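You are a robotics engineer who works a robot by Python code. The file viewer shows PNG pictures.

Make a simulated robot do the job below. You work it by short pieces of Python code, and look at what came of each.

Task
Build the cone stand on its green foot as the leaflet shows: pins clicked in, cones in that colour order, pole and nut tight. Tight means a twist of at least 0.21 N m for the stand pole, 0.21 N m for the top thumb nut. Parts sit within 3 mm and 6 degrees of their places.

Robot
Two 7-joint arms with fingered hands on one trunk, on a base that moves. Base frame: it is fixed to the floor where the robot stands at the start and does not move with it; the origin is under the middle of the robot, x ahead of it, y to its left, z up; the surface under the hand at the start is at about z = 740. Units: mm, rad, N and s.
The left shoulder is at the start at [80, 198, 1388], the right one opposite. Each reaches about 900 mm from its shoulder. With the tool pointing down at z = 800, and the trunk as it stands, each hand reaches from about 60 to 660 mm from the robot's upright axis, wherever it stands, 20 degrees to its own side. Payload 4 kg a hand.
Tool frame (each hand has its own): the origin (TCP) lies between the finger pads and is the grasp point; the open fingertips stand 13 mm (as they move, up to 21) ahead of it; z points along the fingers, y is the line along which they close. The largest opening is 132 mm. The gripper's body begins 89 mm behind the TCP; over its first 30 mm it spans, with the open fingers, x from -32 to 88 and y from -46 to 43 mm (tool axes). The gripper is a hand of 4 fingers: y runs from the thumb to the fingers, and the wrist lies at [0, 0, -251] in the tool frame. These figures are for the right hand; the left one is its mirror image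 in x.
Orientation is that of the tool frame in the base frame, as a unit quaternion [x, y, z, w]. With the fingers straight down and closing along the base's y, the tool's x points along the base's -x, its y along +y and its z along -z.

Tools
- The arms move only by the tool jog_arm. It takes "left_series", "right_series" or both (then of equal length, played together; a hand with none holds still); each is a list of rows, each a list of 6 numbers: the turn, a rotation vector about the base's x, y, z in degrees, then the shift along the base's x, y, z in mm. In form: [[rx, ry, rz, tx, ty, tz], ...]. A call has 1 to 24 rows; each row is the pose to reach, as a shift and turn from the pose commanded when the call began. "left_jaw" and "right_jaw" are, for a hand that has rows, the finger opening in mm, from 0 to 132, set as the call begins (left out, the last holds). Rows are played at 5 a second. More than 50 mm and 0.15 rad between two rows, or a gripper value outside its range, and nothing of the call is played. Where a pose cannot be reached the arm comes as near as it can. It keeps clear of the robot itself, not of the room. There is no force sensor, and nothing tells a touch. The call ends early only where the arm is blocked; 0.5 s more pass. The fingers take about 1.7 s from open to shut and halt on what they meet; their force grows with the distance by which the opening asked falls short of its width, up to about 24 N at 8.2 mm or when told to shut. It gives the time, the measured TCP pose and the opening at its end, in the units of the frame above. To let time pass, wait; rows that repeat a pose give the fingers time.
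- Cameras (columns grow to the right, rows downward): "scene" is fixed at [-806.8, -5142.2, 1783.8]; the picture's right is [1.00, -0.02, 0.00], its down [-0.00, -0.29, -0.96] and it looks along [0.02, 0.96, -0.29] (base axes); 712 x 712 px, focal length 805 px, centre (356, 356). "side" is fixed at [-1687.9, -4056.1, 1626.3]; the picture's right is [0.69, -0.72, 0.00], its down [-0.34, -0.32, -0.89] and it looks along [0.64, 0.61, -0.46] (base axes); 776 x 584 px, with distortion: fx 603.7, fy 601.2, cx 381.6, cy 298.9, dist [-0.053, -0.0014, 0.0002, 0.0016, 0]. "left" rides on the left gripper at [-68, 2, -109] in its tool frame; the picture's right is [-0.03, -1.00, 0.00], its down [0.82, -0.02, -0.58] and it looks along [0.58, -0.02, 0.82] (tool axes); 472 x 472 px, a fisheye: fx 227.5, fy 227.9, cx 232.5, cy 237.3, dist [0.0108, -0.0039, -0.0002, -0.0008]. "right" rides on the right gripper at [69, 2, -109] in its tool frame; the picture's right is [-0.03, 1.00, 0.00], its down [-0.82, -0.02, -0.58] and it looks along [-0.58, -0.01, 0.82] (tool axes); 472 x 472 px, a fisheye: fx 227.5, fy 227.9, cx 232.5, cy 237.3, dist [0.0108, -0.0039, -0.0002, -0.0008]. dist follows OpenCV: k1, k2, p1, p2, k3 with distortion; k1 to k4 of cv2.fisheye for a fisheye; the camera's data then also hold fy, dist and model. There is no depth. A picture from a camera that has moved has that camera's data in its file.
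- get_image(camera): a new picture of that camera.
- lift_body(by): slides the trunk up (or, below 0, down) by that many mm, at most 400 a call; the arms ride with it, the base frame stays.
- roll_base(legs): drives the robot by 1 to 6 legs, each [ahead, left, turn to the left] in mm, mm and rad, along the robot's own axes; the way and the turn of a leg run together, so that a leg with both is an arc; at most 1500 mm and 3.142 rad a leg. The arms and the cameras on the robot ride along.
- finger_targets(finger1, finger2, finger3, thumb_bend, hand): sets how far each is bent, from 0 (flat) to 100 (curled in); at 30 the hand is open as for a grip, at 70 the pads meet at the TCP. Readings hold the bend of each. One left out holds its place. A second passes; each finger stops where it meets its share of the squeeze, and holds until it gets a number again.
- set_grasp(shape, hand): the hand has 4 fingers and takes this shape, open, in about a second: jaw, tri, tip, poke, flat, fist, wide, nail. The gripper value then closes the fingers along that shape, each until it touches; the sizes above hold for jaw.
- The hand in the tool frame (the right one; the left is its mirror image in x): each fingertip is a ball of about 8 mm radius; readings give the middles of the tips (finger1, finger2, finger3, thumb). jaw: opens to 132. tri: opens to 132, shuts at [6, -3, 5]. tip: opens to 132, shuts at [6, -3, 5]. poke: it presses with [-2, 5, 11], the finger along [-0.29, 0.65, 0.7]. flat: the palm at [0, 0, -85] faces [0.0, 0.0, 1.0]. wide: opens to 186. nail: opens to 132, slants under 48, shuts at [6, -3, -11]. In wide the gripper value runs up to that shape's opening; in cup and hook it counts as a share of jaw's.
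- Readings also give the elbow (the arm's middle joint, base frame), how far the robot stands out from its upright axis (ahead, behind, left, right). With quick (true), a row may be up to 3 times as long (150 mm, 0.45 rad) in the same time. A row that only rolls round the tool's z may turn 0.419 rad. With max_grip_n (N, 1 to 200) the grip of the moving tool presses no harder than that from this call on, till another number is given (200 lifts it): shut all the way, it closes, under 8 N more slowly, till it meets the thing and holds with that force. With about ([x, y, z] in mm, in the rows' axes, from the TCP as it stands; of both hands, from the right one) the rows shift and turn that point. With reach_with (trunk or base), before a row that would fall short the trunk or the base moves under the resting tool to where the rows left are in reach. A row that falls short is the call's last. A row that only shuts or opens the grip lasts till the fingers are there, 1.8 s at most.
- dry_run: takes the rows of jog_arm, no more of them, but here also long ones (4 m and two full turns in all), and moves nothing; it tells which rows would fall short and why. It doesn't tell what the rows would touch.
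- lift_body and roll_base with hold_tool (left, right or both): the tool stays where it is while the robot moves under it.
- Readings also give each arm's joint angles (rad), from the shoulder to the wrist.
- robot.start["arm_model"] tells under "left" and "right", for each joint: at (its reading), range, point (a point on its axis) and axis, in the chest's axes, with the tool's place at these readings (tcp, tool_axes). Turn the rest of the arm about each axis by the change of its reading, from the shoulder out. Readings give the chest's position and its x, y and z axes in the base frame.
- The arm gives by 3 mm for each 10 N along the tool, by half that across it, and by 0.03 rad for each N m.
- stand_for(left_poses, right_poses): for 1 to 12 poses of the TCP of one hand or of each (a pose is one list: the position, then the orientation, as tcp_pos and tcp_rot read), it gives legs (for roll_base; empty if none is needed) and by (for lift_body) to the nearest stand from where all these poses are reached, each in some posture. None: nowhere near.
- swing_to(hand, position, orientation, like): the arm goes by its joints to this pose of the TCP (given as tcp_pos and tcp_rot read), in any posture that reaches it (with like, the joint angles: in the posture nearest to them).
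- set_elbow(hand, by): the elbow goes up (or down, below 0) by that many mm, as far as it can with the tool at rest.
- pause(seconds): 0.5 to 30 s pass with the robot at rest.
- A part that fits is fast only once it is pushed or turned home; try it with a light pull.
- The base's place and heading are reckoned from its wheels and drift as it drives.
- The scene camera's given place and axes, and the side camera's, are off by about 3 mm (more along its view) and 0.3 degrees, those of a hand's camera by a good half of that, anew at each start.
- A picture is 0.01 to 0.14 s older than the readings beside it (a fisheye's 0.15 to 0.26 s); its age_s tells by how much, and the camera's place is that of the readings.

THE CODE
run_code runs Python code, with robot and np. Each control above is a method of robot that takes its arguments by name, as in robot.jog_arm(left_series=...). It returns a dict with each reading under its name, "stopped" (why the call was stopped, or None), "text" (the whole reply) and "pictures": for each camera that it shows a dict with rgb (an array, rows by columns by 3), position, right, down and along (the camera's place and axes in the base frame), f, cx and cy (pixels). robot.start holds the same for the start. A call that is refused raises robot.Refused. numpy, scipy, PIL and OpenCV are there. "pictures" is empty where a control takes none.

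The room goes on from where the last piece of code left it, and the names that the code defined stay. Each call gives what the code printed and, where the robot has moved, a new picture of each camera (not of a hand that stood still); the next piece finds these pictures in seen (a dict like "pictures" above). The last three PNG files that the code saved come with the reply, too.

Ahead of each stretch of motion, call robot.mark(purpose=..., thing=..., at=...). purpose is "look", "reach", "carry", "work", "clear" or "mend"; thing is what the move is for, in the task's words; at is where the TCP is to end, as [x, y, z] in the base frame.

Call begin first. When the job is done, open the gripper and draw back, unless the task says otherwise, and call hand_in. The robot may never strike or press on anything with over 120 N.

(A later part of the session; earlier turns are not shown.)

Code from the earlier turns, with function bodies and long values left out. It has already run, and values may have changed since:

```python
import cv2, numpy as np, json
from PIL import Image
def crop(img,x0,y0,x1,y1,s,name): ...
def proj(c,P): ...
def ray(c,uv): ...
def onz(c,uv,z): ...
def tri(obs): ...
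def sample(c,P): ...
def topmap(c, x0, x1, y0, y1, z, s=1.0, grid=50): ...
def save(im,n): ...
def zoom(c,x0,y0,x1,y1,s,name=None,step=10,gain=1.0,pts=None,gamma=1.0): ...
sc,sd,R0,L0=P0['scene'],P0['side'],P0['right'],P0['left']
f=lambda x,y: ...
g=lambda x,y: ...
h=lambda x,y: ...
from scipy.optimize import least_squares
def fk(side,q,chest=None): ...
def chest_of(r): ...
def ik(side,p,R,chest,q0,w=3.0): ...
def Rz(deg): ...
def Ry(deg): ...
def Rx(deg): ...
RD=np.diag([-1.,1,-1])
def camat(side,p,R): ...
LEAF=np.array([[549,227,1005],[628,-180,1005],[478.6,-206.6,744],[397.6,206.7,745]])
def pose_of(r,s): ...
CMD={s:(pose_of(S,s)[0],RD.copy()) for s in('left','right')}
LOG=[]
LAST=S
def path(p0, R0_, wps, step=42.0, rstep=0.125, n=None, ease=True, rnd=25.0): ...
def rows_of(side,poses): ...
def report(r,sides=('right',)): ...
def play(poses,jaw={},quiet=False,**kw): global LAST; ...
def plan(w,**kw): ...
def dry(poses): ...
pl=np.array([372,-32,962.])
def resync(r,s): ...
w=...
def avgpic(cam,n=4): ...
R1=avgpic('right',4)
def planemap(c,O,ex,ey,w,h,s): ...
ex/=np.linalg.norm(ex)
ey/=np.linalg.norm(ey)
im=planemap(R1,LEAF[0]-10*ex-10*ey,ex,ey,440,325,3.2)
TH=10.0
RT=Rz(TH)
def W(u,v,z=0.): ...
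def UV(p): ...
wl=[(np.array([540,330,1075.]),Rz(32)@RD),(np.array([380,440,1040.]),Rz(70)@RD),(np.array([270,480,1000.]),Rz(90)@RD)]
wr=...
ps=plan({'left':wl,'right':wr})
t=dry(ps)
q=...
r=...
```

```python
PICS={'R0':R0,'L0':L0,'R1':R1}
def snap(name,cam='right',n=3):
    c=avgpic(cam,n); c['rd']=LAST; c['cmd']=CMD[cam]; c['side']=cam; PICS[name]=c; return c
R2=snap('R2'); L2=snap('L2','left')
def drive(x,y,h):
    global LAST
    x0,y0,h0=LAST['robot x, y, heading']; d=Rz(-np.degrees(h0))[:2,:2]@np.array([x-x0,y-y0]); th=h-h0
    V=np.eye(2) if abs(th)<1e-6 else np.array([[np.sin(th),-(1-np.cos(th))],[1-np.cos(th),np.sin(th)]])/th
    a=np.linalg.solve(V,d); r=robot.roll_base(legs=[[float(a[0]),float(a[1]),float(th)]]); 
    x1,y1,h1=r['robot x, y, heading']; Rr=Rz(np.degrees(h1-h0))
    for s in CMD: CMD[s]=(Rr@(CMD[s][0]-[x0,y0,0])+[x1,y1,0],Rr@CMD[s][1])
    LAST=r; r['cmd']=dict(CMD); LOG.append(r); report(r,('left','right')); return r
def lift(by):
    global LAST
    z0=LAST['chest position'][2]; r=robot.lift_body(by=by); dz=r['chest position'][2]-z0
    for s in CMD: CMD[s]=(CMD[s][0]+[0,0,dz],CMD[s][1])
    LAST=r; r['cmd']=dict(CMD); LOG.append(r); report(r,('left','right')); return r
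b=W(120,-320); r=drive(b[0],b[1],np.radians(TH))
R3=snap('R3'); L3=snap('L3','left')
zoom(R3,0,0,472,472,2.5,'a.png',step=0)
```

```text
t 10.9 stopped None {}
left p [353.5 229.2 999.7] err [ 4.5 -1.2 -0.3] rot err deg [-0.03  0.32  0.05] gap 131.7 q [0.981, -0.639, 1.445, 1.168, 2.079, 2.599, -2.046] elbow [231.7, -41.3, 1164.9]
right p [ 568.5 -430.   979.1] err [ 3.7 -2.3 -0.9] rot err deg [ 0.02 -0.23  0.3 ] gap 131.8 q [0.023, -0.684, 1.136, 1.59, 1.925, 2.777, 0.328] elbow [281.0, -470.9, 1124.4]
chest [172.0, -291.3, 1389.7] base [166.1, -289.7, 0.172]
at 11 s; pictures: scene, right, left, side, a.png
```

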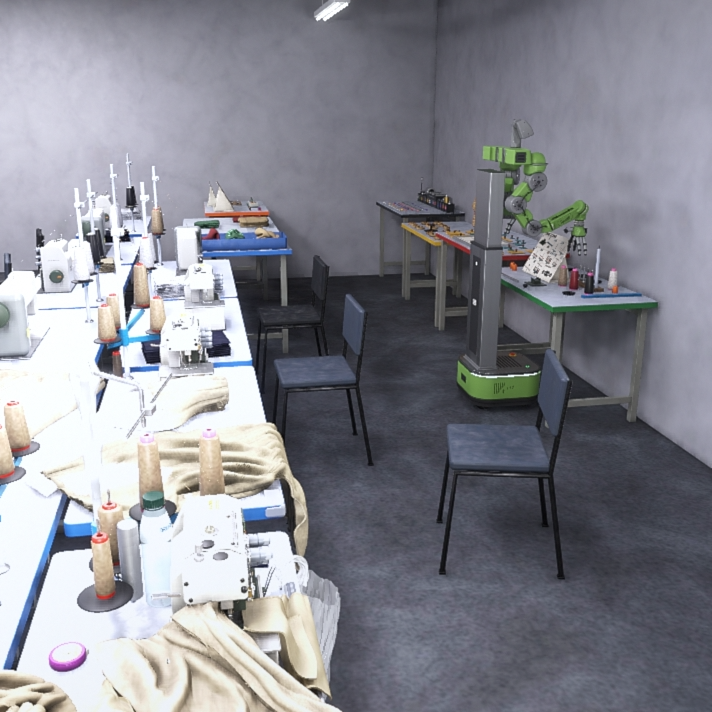

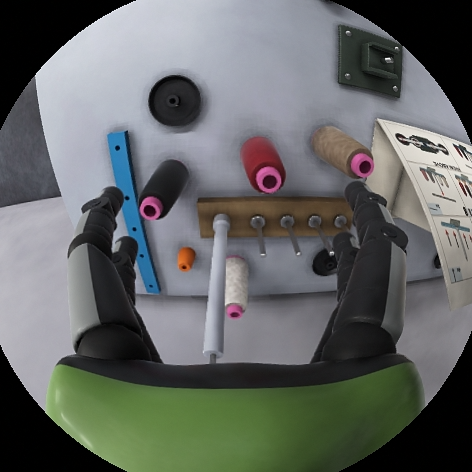

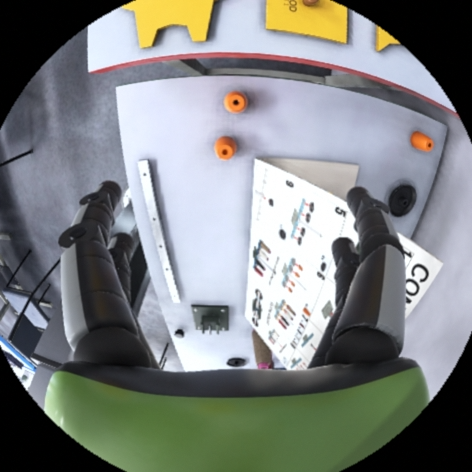

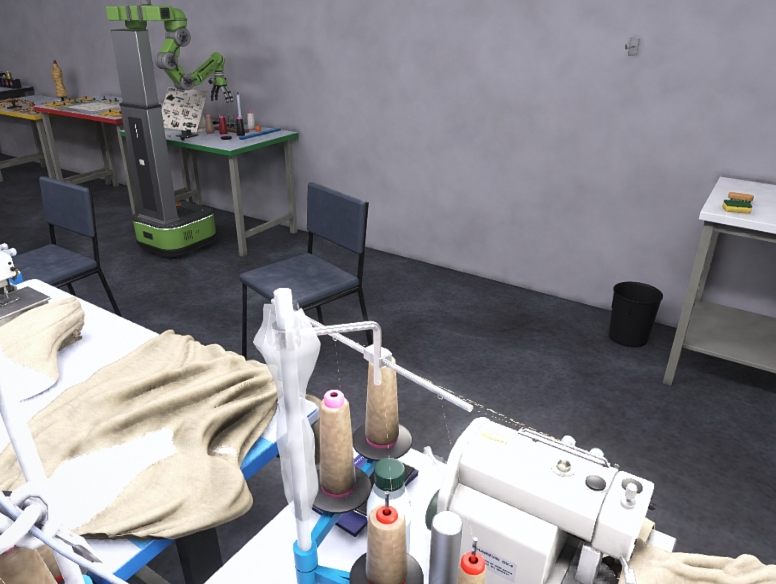

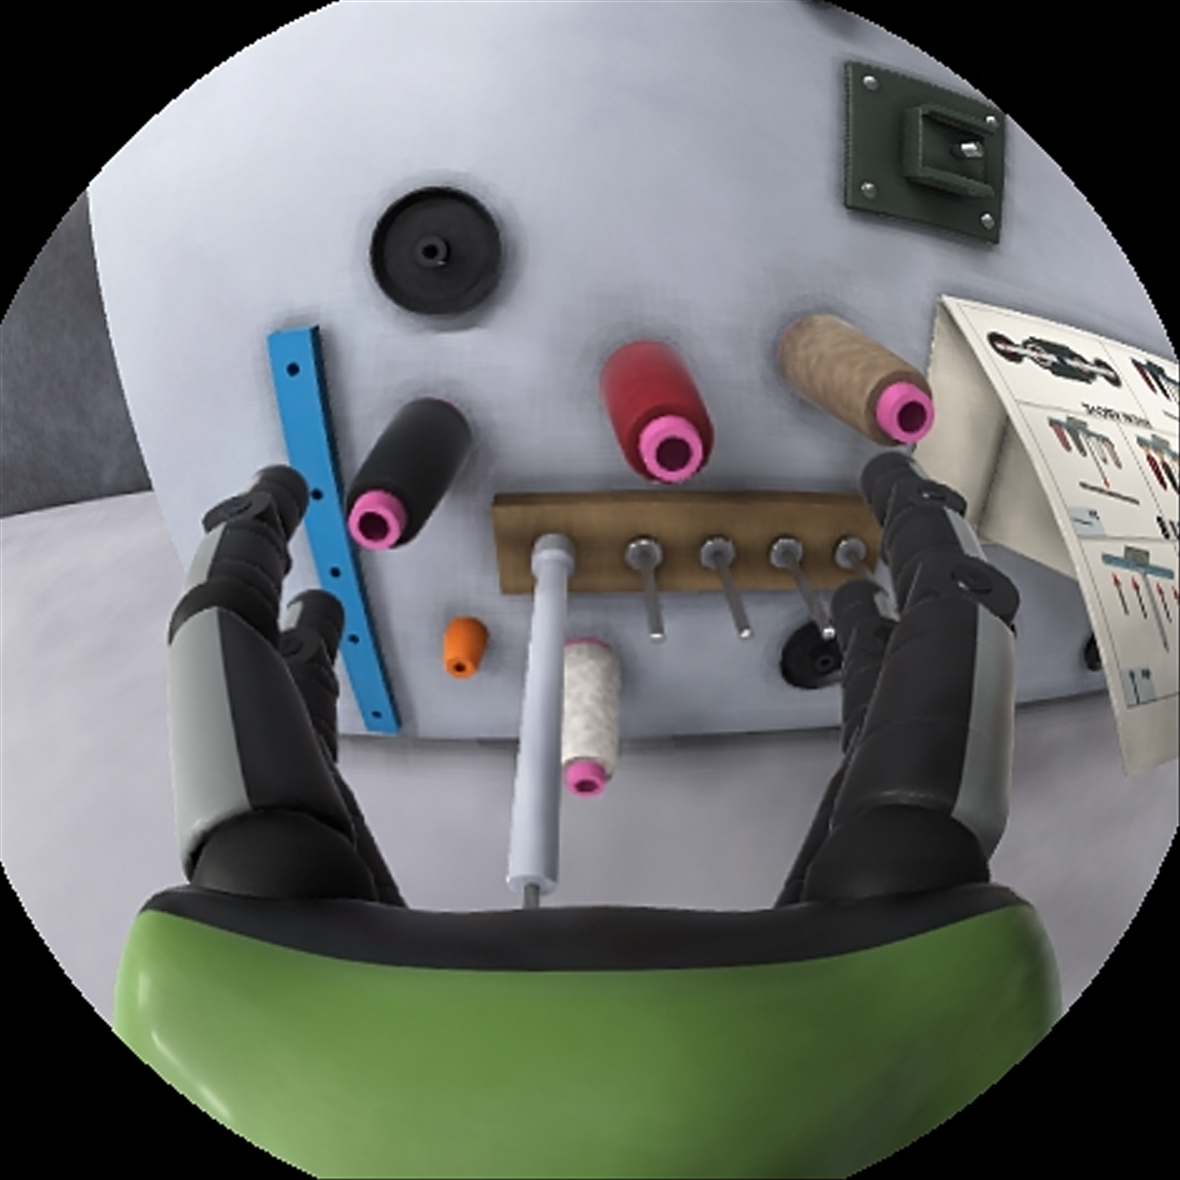

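```python
for s,e in(('right',np.array([-2.8,.6,-.6])),('left',np.array([1.3,-.4,.8]))):
    CMD[s]=(pose_of(LAST,s)[0]-RT@e,CMD[s][1])
def blob(c,uv,rad=4,dark=True,ch=None):
    g=c['rgb'].astype(float); g=g.mean(2) if ch is None else g[...,ch]
    uv=np.array(uv,float)
    for _ in range(5):
        U,V=np.meshgrid(np.arange(-rad-1,rad+1.01,.25),np.arange(-rad-1,rad+1.01,.25)); rr=np.hypot(U,V)
        I=cv2.remap(g.astype(np.float32),(U+uv[0]).astype(np.float32),(V+uv[1]).astype(np.float32),cv2.INTER_LINEAR)
        if not dark: I=-I
        bg=np.median(I[(rr>rad-.5)&(rr<rad+1)]); lo=I[rr<rad].min()
        w=np.clip((bg-I)/(bg-lo+1e-6)-.25,0,.5)*(rr<rad); uv=uv+[(w*U).sum()/w.sum(),(w*V).sum()/w.sum()]
    return uv
H3=[blob(R3,h(*p),rad,ch=2) for p,rad in [((293,369),4.5),((317,494),4),((335,572),4),((353,638),3.5),((376,714),3.2)]]
for z in (750,754,758):
    P=np.array([onz(R3,p,z) for p in H3]); print(z,np.round(UV(P)[:,:2],1).tolist(),np.round(np.linalg.norm(np.diff(P,axis=0),axis=1),1))
zoom(R3,95,120,175,300,7,'a.png')
zoom(R3,330,15,410,105,12,'b.png',gamma=0.6)
zoom(R2,155,100,265,195,11,'c.png',gamma=0.7)
```

```text
750 [[477.6, -705.4], [568.1, -715.2], [633.6, -711.6], [699.0, -714.1], [790.0, -718.3]] [91.  65.7 65.4 91.1]
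754 [[476.9, -703.2], [566.3, -712.9], [631.1, -709.3], [695.7, -711.8], [785.6, -716.0]] [89.9 64.9 64.6 90. ]
758 [[476.2, -701.0], [564.5, -710.6], [628.5, -707.1], [692.3, -709.5], [781.2, -713.7]] [88.8 64.1 63.8 89. ]
at 11 s; pictures: a.png, b.png, c.png
```

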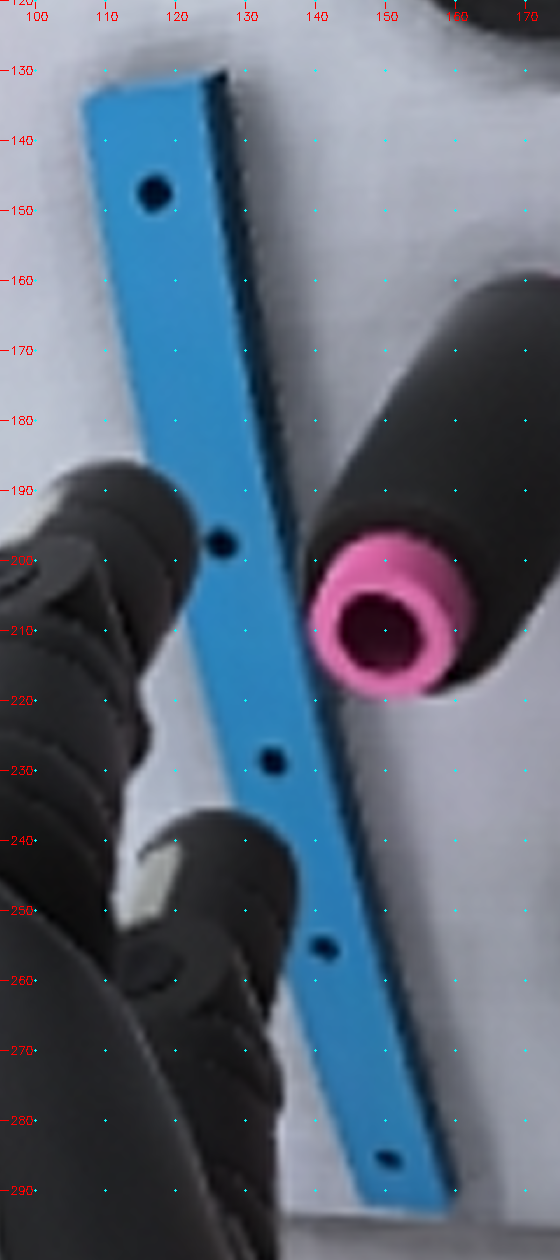

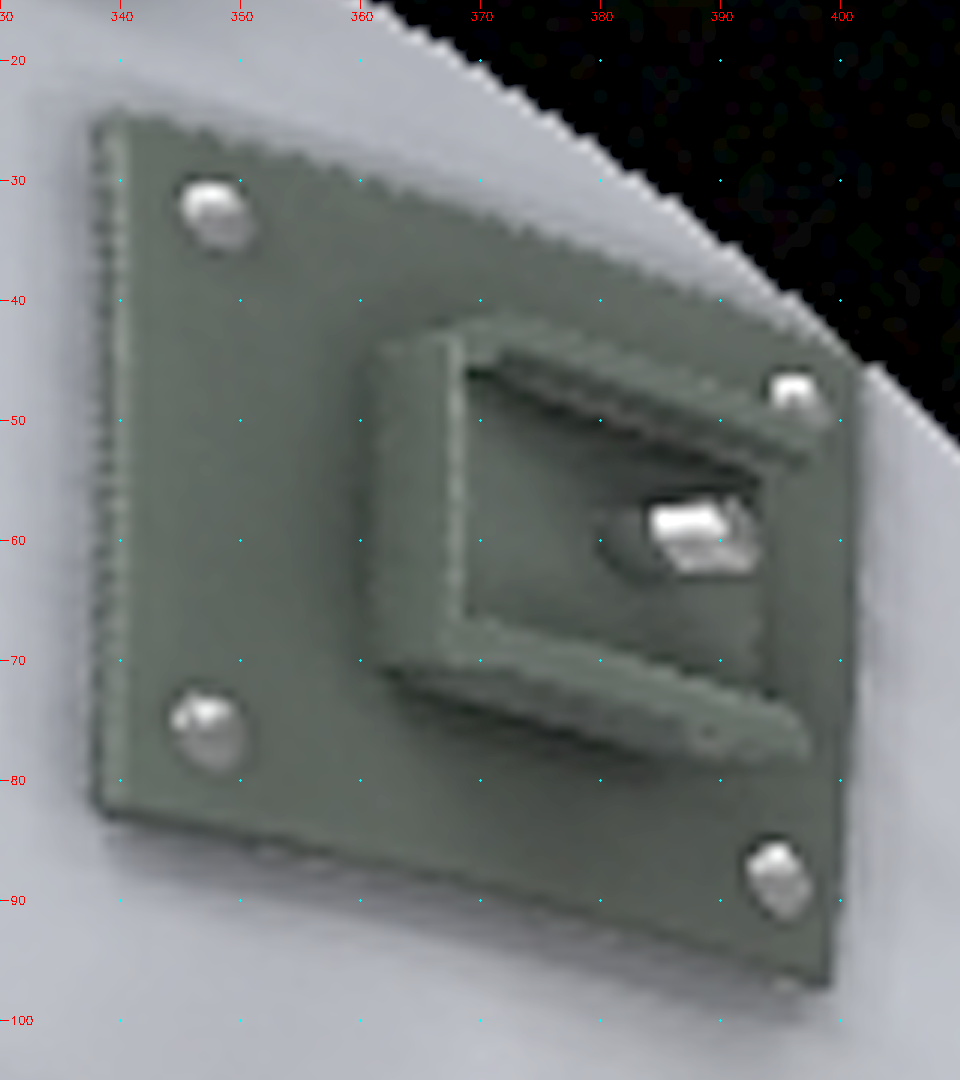

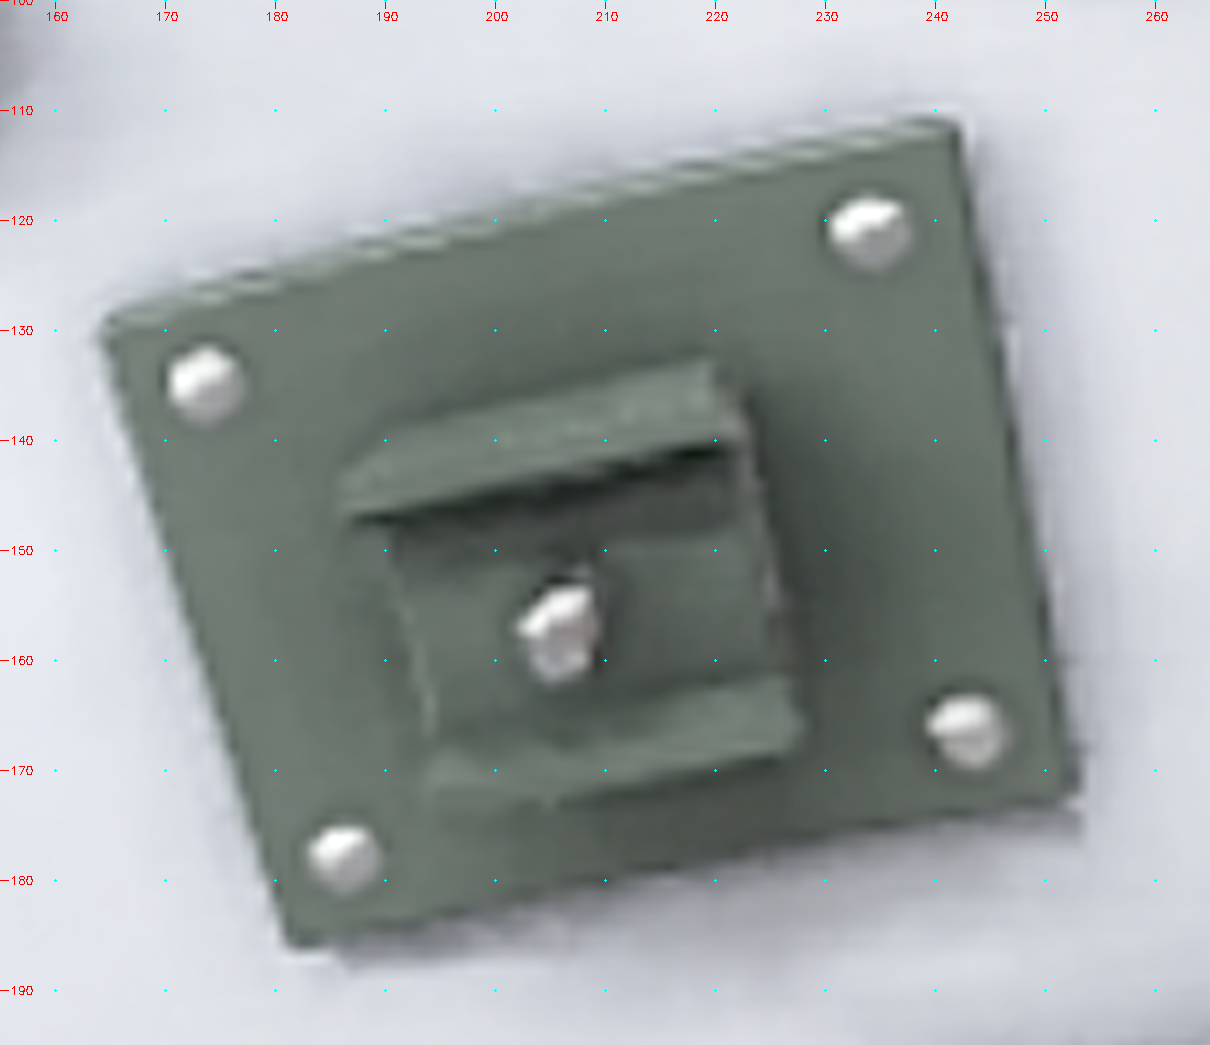

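```python
B0=[(220,135.7),(284.5,124.7),(230.2,181.2),(289.8,171.6)]
B2=[(173.7,134.8),(234,121),(186.3,177.9),(243,166.4)]
B3=[(348,33),(396.3,48.5),(347.6,76),(394.9,88.3)]
for i in range(4):
    p,e=tri([(R0,B0[i]),(R2,B2[i])]); p3,e3=tri([(R0,B0[i]),(R2,B2[i]),(R3,B3[i])])
    print(np.round(UV(p),1),e,np.round(UV(p3),1),e3, [np.round(UV(onz(c,b[i],749))[:2],1) for c,b in((R0,B0),(R2,B2),(R3,B3))])
print('stud top',[np.round(x,1) for x in (UV(tri([(R0,(260,162.2)),(R2,(205.4,158.7)),(R3,(391.2,60.2))])[0]),)],tri([(R0,(260,162.2)),(R2,(205.4,158.7)),(R3,(391.2,60.2))])[1])
def vmap(c,O,ex,w,h,s):
    return planemap(c,O,ex,np.array([0,0,-1.]),w,h,s)
def tmap(c,u0,u1,v0,v1,z,s=4,grid=10,gamma=1.0,gain=1.0):
    us=np.arange(u1,u0,-1/s); vs=np.arange(v1,v0,-1/s); U,V=np.meshgrid(us,vs,indexing='ij')
    im=sample(c,np.stack([U,V,np.full_like(U,z)],-1)@RT.T); im=np.clip(255*(im/255.*gain)**gamma,0,255).astype(np.uint8).copy()
    if grid:
        for u in np.arange(np.ceil(u0/grid)*grid,u1,grid):
            r=int(round((u1-u)*s)); cv2.putText(im,str(int(u)),(2,r+4),0,0.38,(255,0,0),1)
            for v in np.arange(np.ceil(v0/grid)*grid,v1,grid): cv2.circle(im,(int(round((v1-v)*s)),r),1,(0,255,255),-1)
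        for v in np.arange(np.ceil(v0/grid)*grid,v1,grid): cv2.putText(im,str(int(v)),(int(round((v1-v)*s))-14,12),0,0.38,(255,0,0),1)
    return im
save(np.vstack([np.hstack([tmap(c,300,380,-345,-255,z,5,gamma=.6) for c in (R0,R2,R3)]) for z in (765,775)]),'a.png')
zoom(L3,185,295,240,345,16,'b.png',gamma=0.7)
zoom(R3,190,190,350,370,6.5,'c.png')
```

```text
[ 298.7 -347.3  752.1] [array([ 0.  , -0.43]), array([-0.01,  0.42])] [ 299.5 -348.   748. ] [array([-0.16, -0.27]), array([0.39, 0.54]), array([-0.14, -0.33])] [array([ 299.8, -347.8]), array([ 298.4, -348. ]), array([ 300.4, -348.3])]
[ 298.4 -256.7  755.3] [array([ 0.01, -0.2 ]), array([-0.  ,  0.21])] [ 299.4 -256.1  748.8] [array([-0.47, -0.12]), array([0.52, 0.32]), array([ 0.01, -0.18])] [array([ 299.7, -255.5]), array([ 298.8, -256.8]), array([ 299.9, -256.4])]
[ 370.  -347.6  751.9] [array([ 0.01, -0.15]), array([-0.02,  0.15])] [ 371.6 -348.1  748.3] [array([-0.06,  0.04]), array([0.38, 0.34]), array([-0.24, -0.46])] [array([ 371.3, -347.9]), array([ 370.6, -348.4]), array([ 372.4, -348. ])]
[ 369.5 -256.9  754.4] [array([ 0.02, -0.32]), array([-0.02,  0.33])] [ 371.6 -256.3  749.1] [array([-0.25, -0.18]), array([0.45, 0.51]), array([-0.12, -0.33])] [array([ 372. , -255.9]), array([ 370.7, -256.8]), array([ 372.1, -255.9])]
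stud top [array([ 336.1, -301.8,  794.8])] [array([-0.03,  0.31]), array([0.73, 0.51]), array([-0.46, -0.91])]
at 11 s; pictures: a.png, b.png, c.png
```

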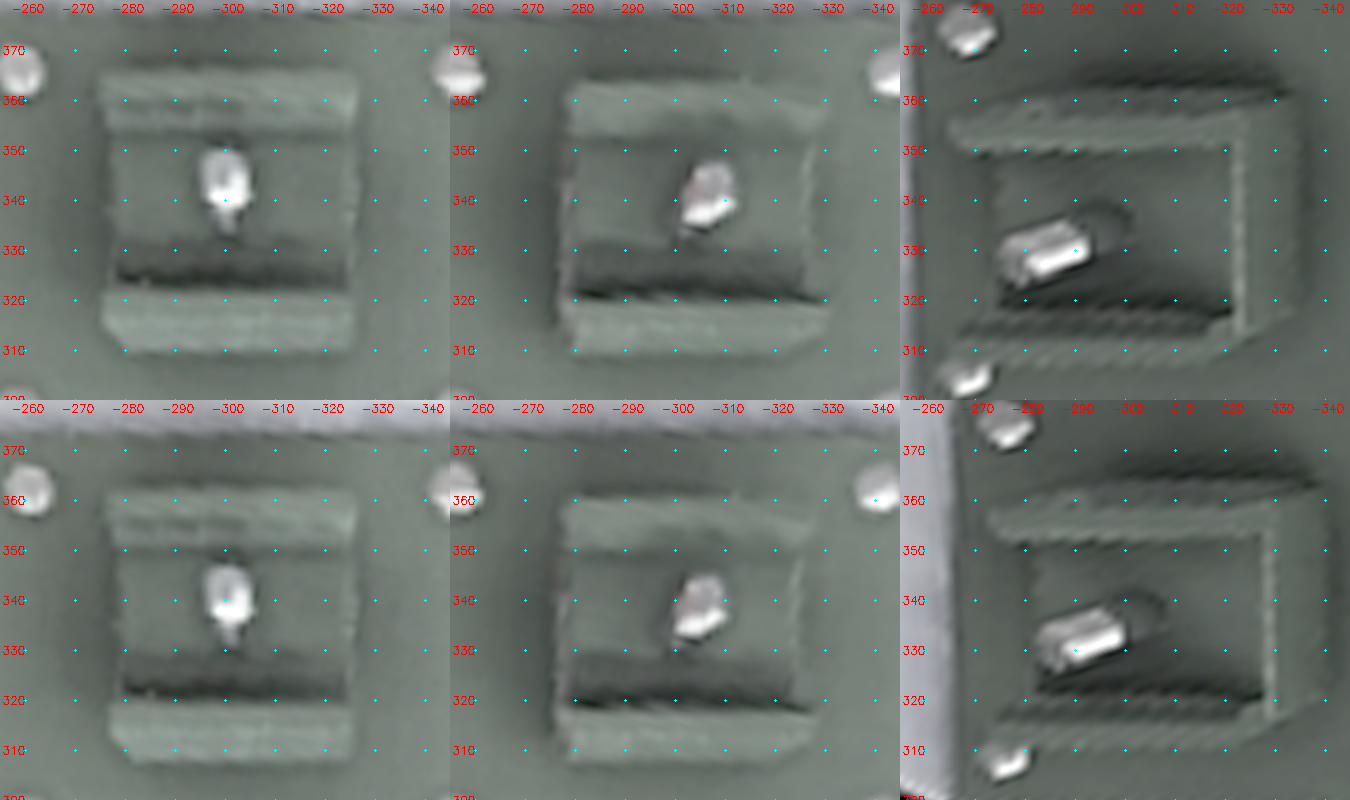

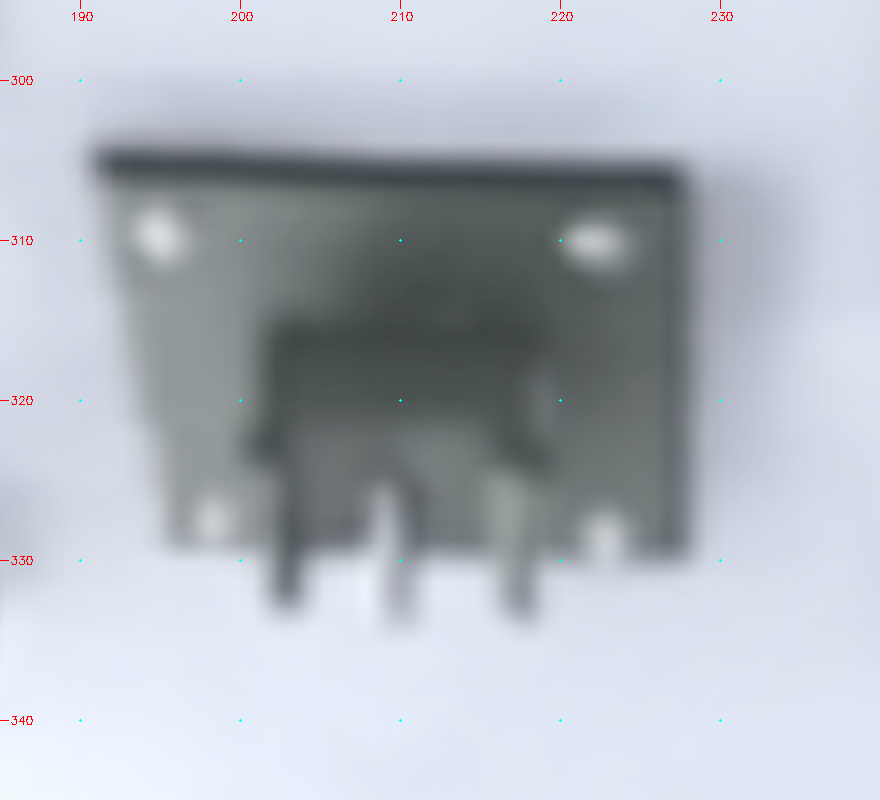

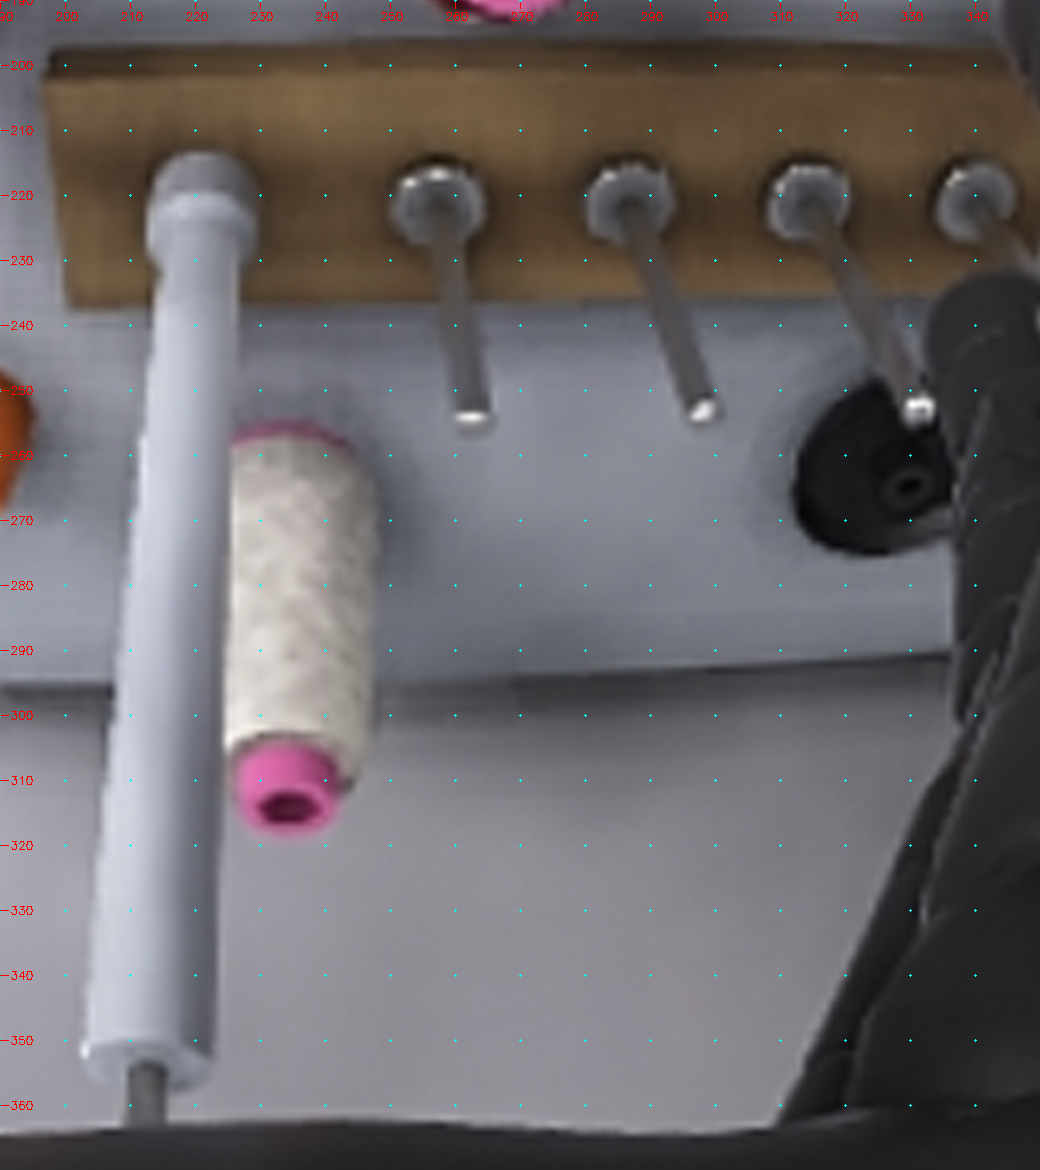

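```python
def RW(yaw,pitch=0,roll=0): return Rz(TH+yaw)@Ry(-pitch)@Rx(roll)@RD
def simq(s,ps,every=2):
    q=LAST[s+'_joint angles']
    for p,R in ps[every-1::every]:
        q,e=ik(s,p,R,chest_of(LAST),q); print(s,np.round(UV(p)),np.round(q,2),round(e,1))
def go(s,w,jaw=None,check=True,**kw):
    pk={k:kw.pop(k) for k in list(kw) if k in('step','rstep','n','ease','rnd')}
    ps=plan({s:w},**pk)
    if check:
        t=dry(ps)
        if not t.startswith('every row'): print('NOT MOVED',t); return None
    r=play(ps,jaw={} if jaw is None else {s:jaw},**kw); print('UV',np.round(UV(pose_of(r,s)[0]),1),'tips',r[s+'_fingertips'],'bend',r[s+'_bend']); return r
robot.mark(purpose='reach',thing='blue bar',at=W(691,-712,760).tolist())
lift(-55)
r=go('right',[(W(535,-615,925),RW(0)),(W(600,-705,905),RW(-2.4)),(W(691,-712,805),RW(-2.4))],jaw=52)
R4=snap('R4'); zoom(R4,100,0,380,380,3.2,'a.png',step=20)
```

```text
t 12.1 stopped None {}
left p [353.2 228.7 944.2] err [ 1.  -0.7 -2.9] rot err deg [0.06 0.25 0.05] gap 131.7 q [0.981, -0.63, 1.422, 1.18, 2.077, 2.599, -2.046] elbow [232.5, -41.5, 1110.1]
right p [ 567.5 -429.4  925.4] err [-3.9  0.7 -2.5] rot err deg [ 0.02 -0.23  0.3 ] gap 131.8 q [0.023, -0.675, 1.121, 1.597, 1.93, 2.772, 0.333] elbow [279.4, -474.6, 1069.8]
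chest [170.6, -291.3, 1337.9] base [166.1, -289.6, 0.172]
t 14.7 stopped None {}
right p [ 800.2 -581.7  801.6] err [-3.9 -0.5 -3.4] rot err deg [ 0.12 -0.11  0.55] gap 51.7 q [0.382, 0.508, 0.258, 0.787, 2.545, 1.883, 0.616] elbow [498.8, -518.3, 1094.3]
chest [171.0, -290.1, 1337.6] base [166.1, -289.6, 0.172]
UV [ 687.  -711.8  801.6] tips [[18.2, 33.5, 5.3], [-18.2, 33.9, 4.9], [-18.4, -33.8, 4.5], [18.1, -33.6, 4.9]] bend [54.0, 54.0, 54.0, 54.0]
at 15 s; pictures: scene, right, left, side, a.png
```

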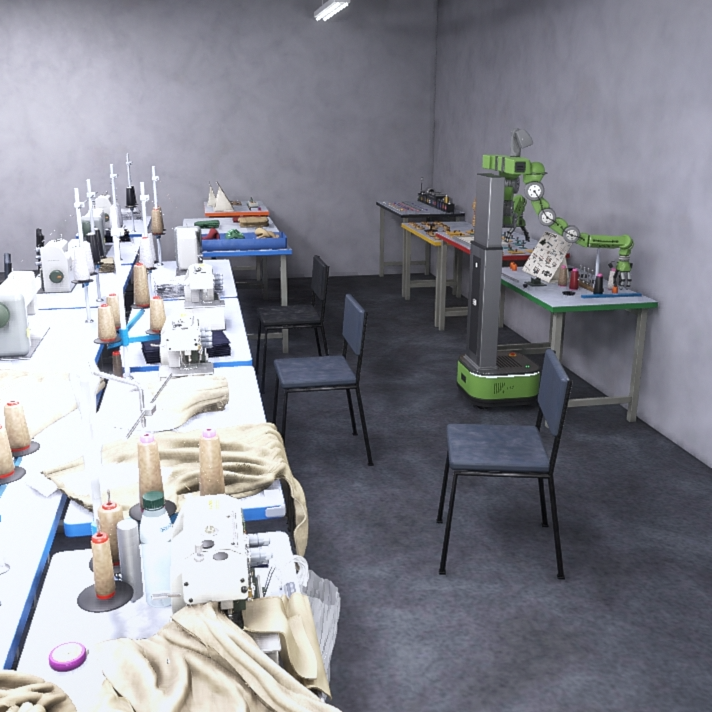

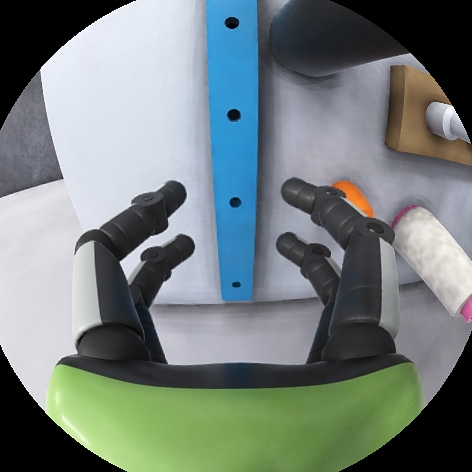

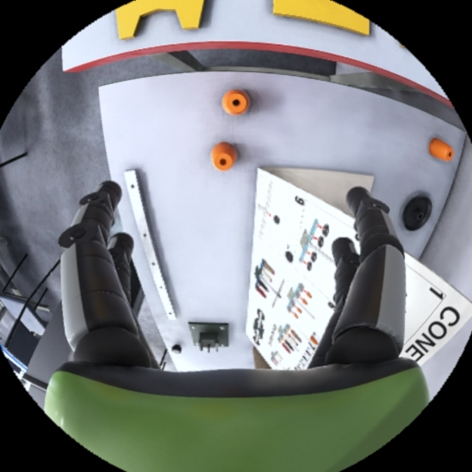

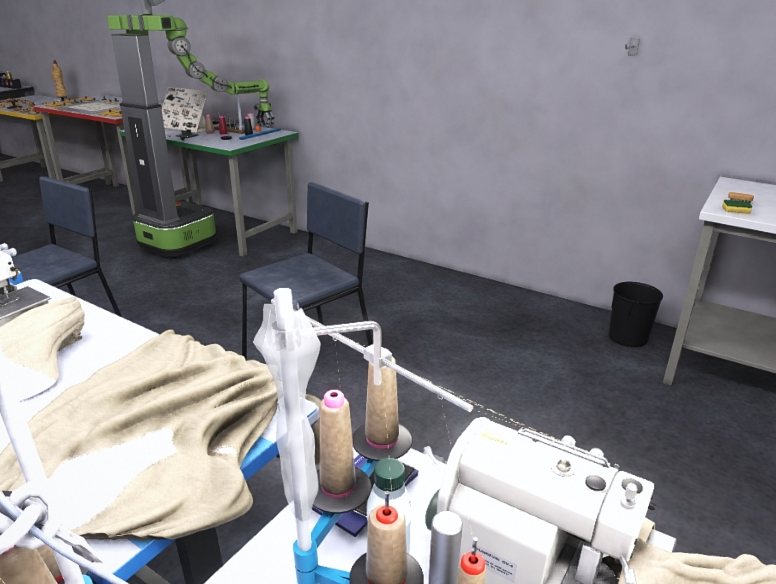

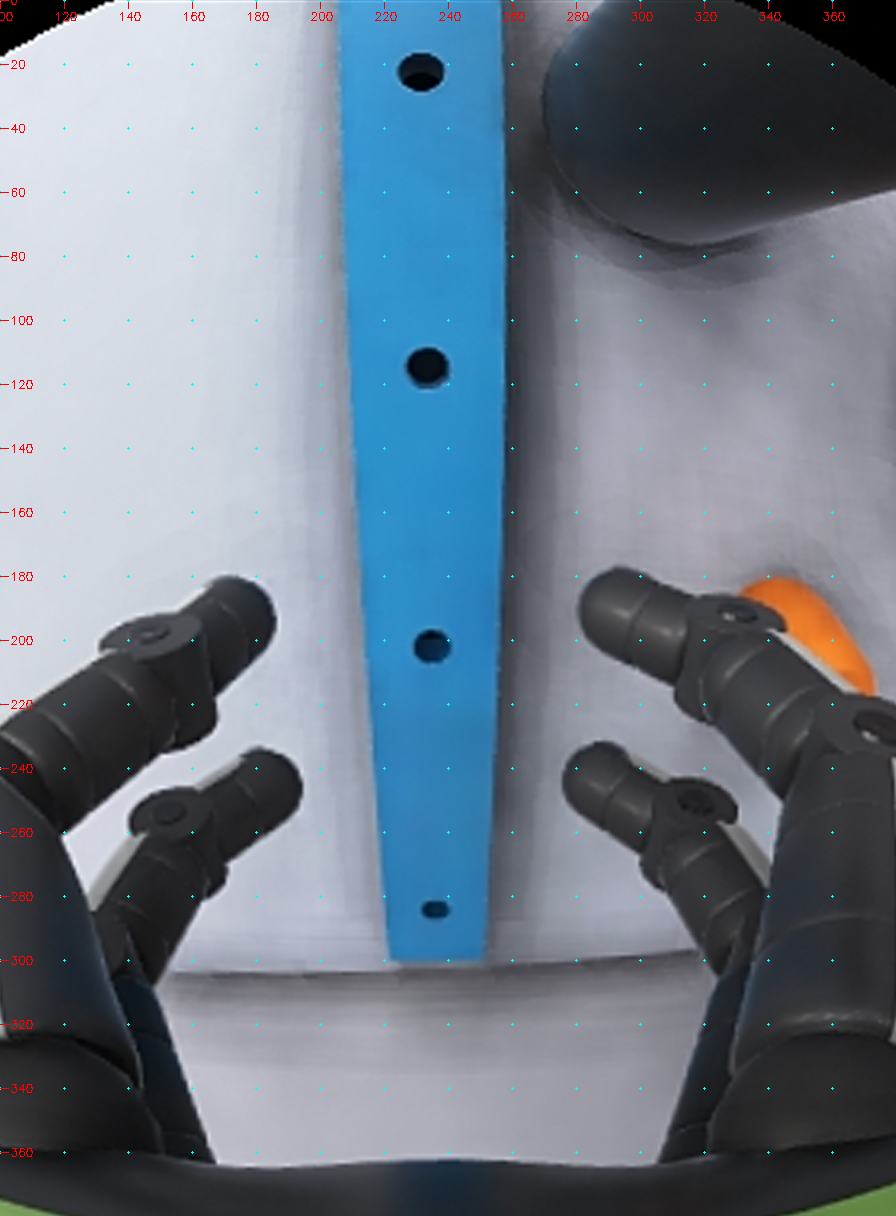

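```python
from scipy.ndimage import gaussian_filter1d, map_coordinates
def chan(c,mode):
    g=c['rgb'].astype(np.float32)
    if mode is None: return g.mean(2)
    if isinstance(mode,int): return g[...,mode]
    return g@np.array(mode,np.float32)
def find_edges(g,uv,nrm,w=3.,pol=0,sig=0.6):
    t=np.arange(-w-1.5,w+1.501,0.125)
    X=uv[:,0,None]+nrm[:,0,None]*t; Y=uv[:,1,None]+nrm[:,1,None]*t
    I=map_coordinates(g,[Y,X],order=1,mode='nearest'); D=gaussian_filter1d(I,sig/0.125,axis=1,order=1)/0.125
    D=np.abs(D) if pol==0 else D*pol
    D=D*(np.abs(t)<=w); k=np.clip(D.argmax(1),1,len(t)-2); i=np.arange(len(uv))
    a,b,c_=D[i,k-1],D[i,k],D[i,k+1]; off=np.clip(0.5*(a-c_)/(a-2*b+c_-1e-9),-1,1)
    tt=t[k]+off*0.125; st=np.where(np.abs(tt)<w-0.2,b,0)
    return uv+nrm*tt[:,None],st
def efit(items,x0,ws=(4,2.5,1.5),minst=3.,prior=None,verbose=False):
    # items: list of (cam, fn(x)->(uv,uv_out), chanmode, polarity)
    x=np.array(x0,float); G=[chan(it[0],it[2]) for it in items]
    for w in ws:
        obs=[]
        for it,g in zip(items,G):
            uv,n=it[1](x); e,st=find_edges(g,uv,n,w,it[3]); ok=(st>minst)&(uv[:,0]>1)&(uv[:,0]<470)&(uv[:,1]>1)&(uv[:,1]<470)
            obs.append((e,n,ok))
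        def res(x):
            o=[(((it[1](x)[0]-e)*n).sum(1))[ok] for it,(e,n,ok) in zip(items,obs)]
            if prior is not None: o.append(np.asarray(prior(x),float))
            return np.concatenate(o)
        s=least_squares(res,x,loss='soft_l1',f_scale=0.3,x_scale='jac'); x=s.x
    info=dict(rms=float(np.sqrt(np.mean(s.fun**2))),med=float(np.median(np.abs(s.fun))),n=[int(o[2].sum()) for o in obs],edges=[o[0][o[2]] for o in obs],model=[it[1](x)[0] for it in items])
    return x,info
def unit(v): v=np.asarray(v,float); return v/np.linalg.norm(v,axis=-1,keepdims=True)
def basis(ax):
    ax=unit(ax); a=unit(np.cross(W(0,1,0),ax)); return a,np.cross(ax,a)
def circ(c,C,r,ax=(0,0,1),ang=None):
    ang=np.radians(np.arange(0,360,10) if ang is None else np.asarray(ang,float)); a,b=basis(ax)
    d=np.cos(ang)[:,None]*a+np.sin(ang)[:,None]*b; tg=-np.sin(ang)[:,None]*a+np.cos(ang)[:,None]*b
    P=np.asarray(C)+r*d; uv=proj(c,P); t2=unit(proj(c,P+0.05*tg)-uv); n=np.stack([t2[:,1],-t2[:,0]],1)
    n*=np.sign((n*(proj(c,P+0.05*d)-uv)).sum(1))[:,None]; return uv,n
def seg(c,A,B,out,m=20):
    t=np.linspace(0,1,m)[:,None]; P=np.asarray(A)*(1-t)+np.asarray(B)*t; uv=proj(c,P); t2=unit(proj(c,P+0.05*unit(np.asarray(B)-A))-uv); n=np.stack([t2[:,1],-t2[:,0]],1)
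    n*=np.sign((n*(proj(c,P+0.05*np.asarray(out))-uv)).sum(1))[:,None]; return uv,n
def cyl(c,A,B,rA,rB=None,m=20,sides=(1,-1)):
    rB=rA if rB is None else rB; A=np.asarray(A,float);B=np.asarray(B,float); ax=unit(B-A); o=[]
    v=np.asarray(c['position'])-A; vp=v-(v@ax)*ax; D=np.linalg.norm(vp); e1=vp/D; e2=np.cross(ax,e1)
    k=(rB-rA)/np.linalg.norm(B-A); cs=np.clip((rA+k*(v@ax))/D,-1,1); sn=np.sqrt(1-cs*cs)
    for sg in sides:
        d=cs*e1+sg*sn*e2; o.append(seg(c,A+rA*d,B+rB*d,d,m))
    return np.vstack([a for a,b in o]),np.vstack([b for a,b in o])
def cat(*l): return np.vstack([a for a,b in l]),np.vstack([b for a,b in l])
def show(c,info,name,s=None,pad=12,gamma=1.0,gain=1.0,idx=None):
    idx=range(len(info['model'])) if idx is None else idx
    M=np.vstack([info['model'][i] for i in idx]); E=np.vstack([info['edges'][i] for i in idx])
    x0,y0=np.maximum(M.min(0)-pad,0); x1,y1=np.minimum(M.max(0)+pad,472); s=s or min(14,1000/max(x1-x0,y1-y0))
    im=zoom(c,x0,y0,x1,y1,s,step=20,gamma=gamma,gain=gain)
    for p in M: cv2.circle(im,(int(round((p[0]-x0)*s)),int(round((p[1]-y0)*s))),1,(0,255,0),-1)
    for p in E: cv2.circle(im,(int(round((p[0]-x0)*s)),int(round((p[1]-y0)*s))),1,(255,0,0),-1)
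    if name: save(im,name)
    return im
def holefit(c,P,r=4.3,mode=2,ws=(4,2.5,1.5),pol=1):
    z=P[2]; x,i=efit([(c,lambda x:circ(c,[x[0],x[1],z],x[2]),mode,pol)],[P[0],P[1],r],ws=ws); return proj(c,[x[0],x[1],z]),x[2],i['rms']
H4=[]
for p in [(231.5,22.5),(233.3,114.5),(234.5,202),(236,284)]:
    uv,rr,e=holefit(R4,onz(R4,p,754)); H4.append(uv); print(np.round(uv,2),round(rr,2),round(e,2))
def barpts(x,ss): # u,v,z,yaw,pitch
    d=Rz(TH+x[3])@Ry(-x[4])@[1,0,0]; return W(*x[:3])+np.array(ss,float)[:,None]*d
s=least_squares(lambda x:(proj(R4,barpts(x,[-65,0,65,155]))-H4).ravel(),[631,-709,754,-2.4,0]); print(s.x,np.round(s.fun,2))
s2=least_squares(lambda x:(proj(R4,barpts(np.r_[x,0],[-65,0,65,155]))-H4).ravel(),[631,-709,754,-2.4]); print(s2.x,np.round(s2.fun,2))
xb=s.x; d=Rz(TH+xb[3])@[1,0,0]; l=Rz(TH+xb[3])@[0,1,0]; A,B=barpts(xb,[-50,150])
x,i=efit([(R4,lambda x:cat(seg(R4,A+l*x[0],B+l*x[0],l),seg(R4,A-l*x[1],B-l*x[1],-l)),(-1,0,1),-1)],[15,15]); print(x,i['rms'])
print('camera in tool',pose_of(LAST,'right')[1].T@(R4['position']-pose_of(LAST,'right')[0]))
```

```text
[231.48  22.31] 4.48 0.11
[233.57 114.88] 4.32 0.25
[234.9  202.01] 4.4 0.1
[235.91 284.19] 4.25 0.14
[ 6.31746362e+02 -7.06946145e+02  7.54316097e+02 -2.29656383e+00
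  4.41735215e-01] [ 0.09 -0.02 -0.12  0.05 -0.02 -0.05  0.07  0.02]
[ 631.88517455 -706.95522317  754.86900601   -2.29415368] [ 0.08 -0.3  -0.12  0.32 -0.02  0.15  0.06 -0.35]
[15.9817566  15.94417147] 0.09954291445341859
camera in tool [  68.2559098     2.32980105 -109.44205227]
at 15 s; pictures: none, as the robot has not moved
```

```python
def comp(s,p,R):
    pm,Rm=pose_of(LAST,s); pc,Rc=CMD[s]
    return (np.asarray(p,float)-(pm-pc), (Rc@Rm.T)@R)
def hold(s,jaw,n=1,**kw):
    r=play({s:[CMD[s]]*n},jaw={s:jaw},**kw); print('tips',r[s+'_fingertips'],'bend',r[s+'_bend']); return r
robot.mark(purpose='reach',thing='blue bar',at=W(691.8,-709.4,754.8).tolist())
r=go('right',[comp('right',W(691.8,-709.4,754.8),RW(-2.3))],step=18)
r=hold('right',0,max_grip_n=200)
R5=snap('R5'); zoom(R5,100,0,380,380,3.2,'a.png',step=20)
```

```text
t 15.9 stopped None {}
right p [ 805.7 -577.   755. ] err [-2.7  1.  -3.2] rot err deg [-0.11 -0.01  0.3 ] gap 51.7 q [0.368, 0.653, 0.084, 0.632, 2.649, 1.632, 0.754] elbow [517.4, -518.5, 1104.4]
chest [172.2, -290.9, 1336.4] base [166.1, -289.6, 0.172]
UV [ 693.3 -708.1  755. ] tips [[18.2, 33.5, 5.3], [-18.2, 33.9, 4.9], [-18.4, -33.8, 4.5], [18.1, -33.6, 4.9]] bend [54.0, 54.0, 54.0, 54.0]
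t 17.2 stopped None {}
right p [ 805.2 -576.8  755. ] err [-3.2  1.2 -3.2] rot err deg [-0.11 -0.12  0.41] gap 26.9 q [0.368, 0.649, 0.086, 0.635, 2.649, 1.634, 0.754] elbow [516.8, -516.8, 1102.7]
chest [171.9, -290.8, 1336.4] base [166.1, -289.6, 0.172]
tips [[18.3, 22.1, 5.8], [-17.2, 22.9, 4.9], [-17.7, -21.1, 4.8], [17.8, -21.8, 5.8]] bend [62.0, 61.0, 62.0, 62.0]
at 17 s; pictures: scene, right, side, a.png
```

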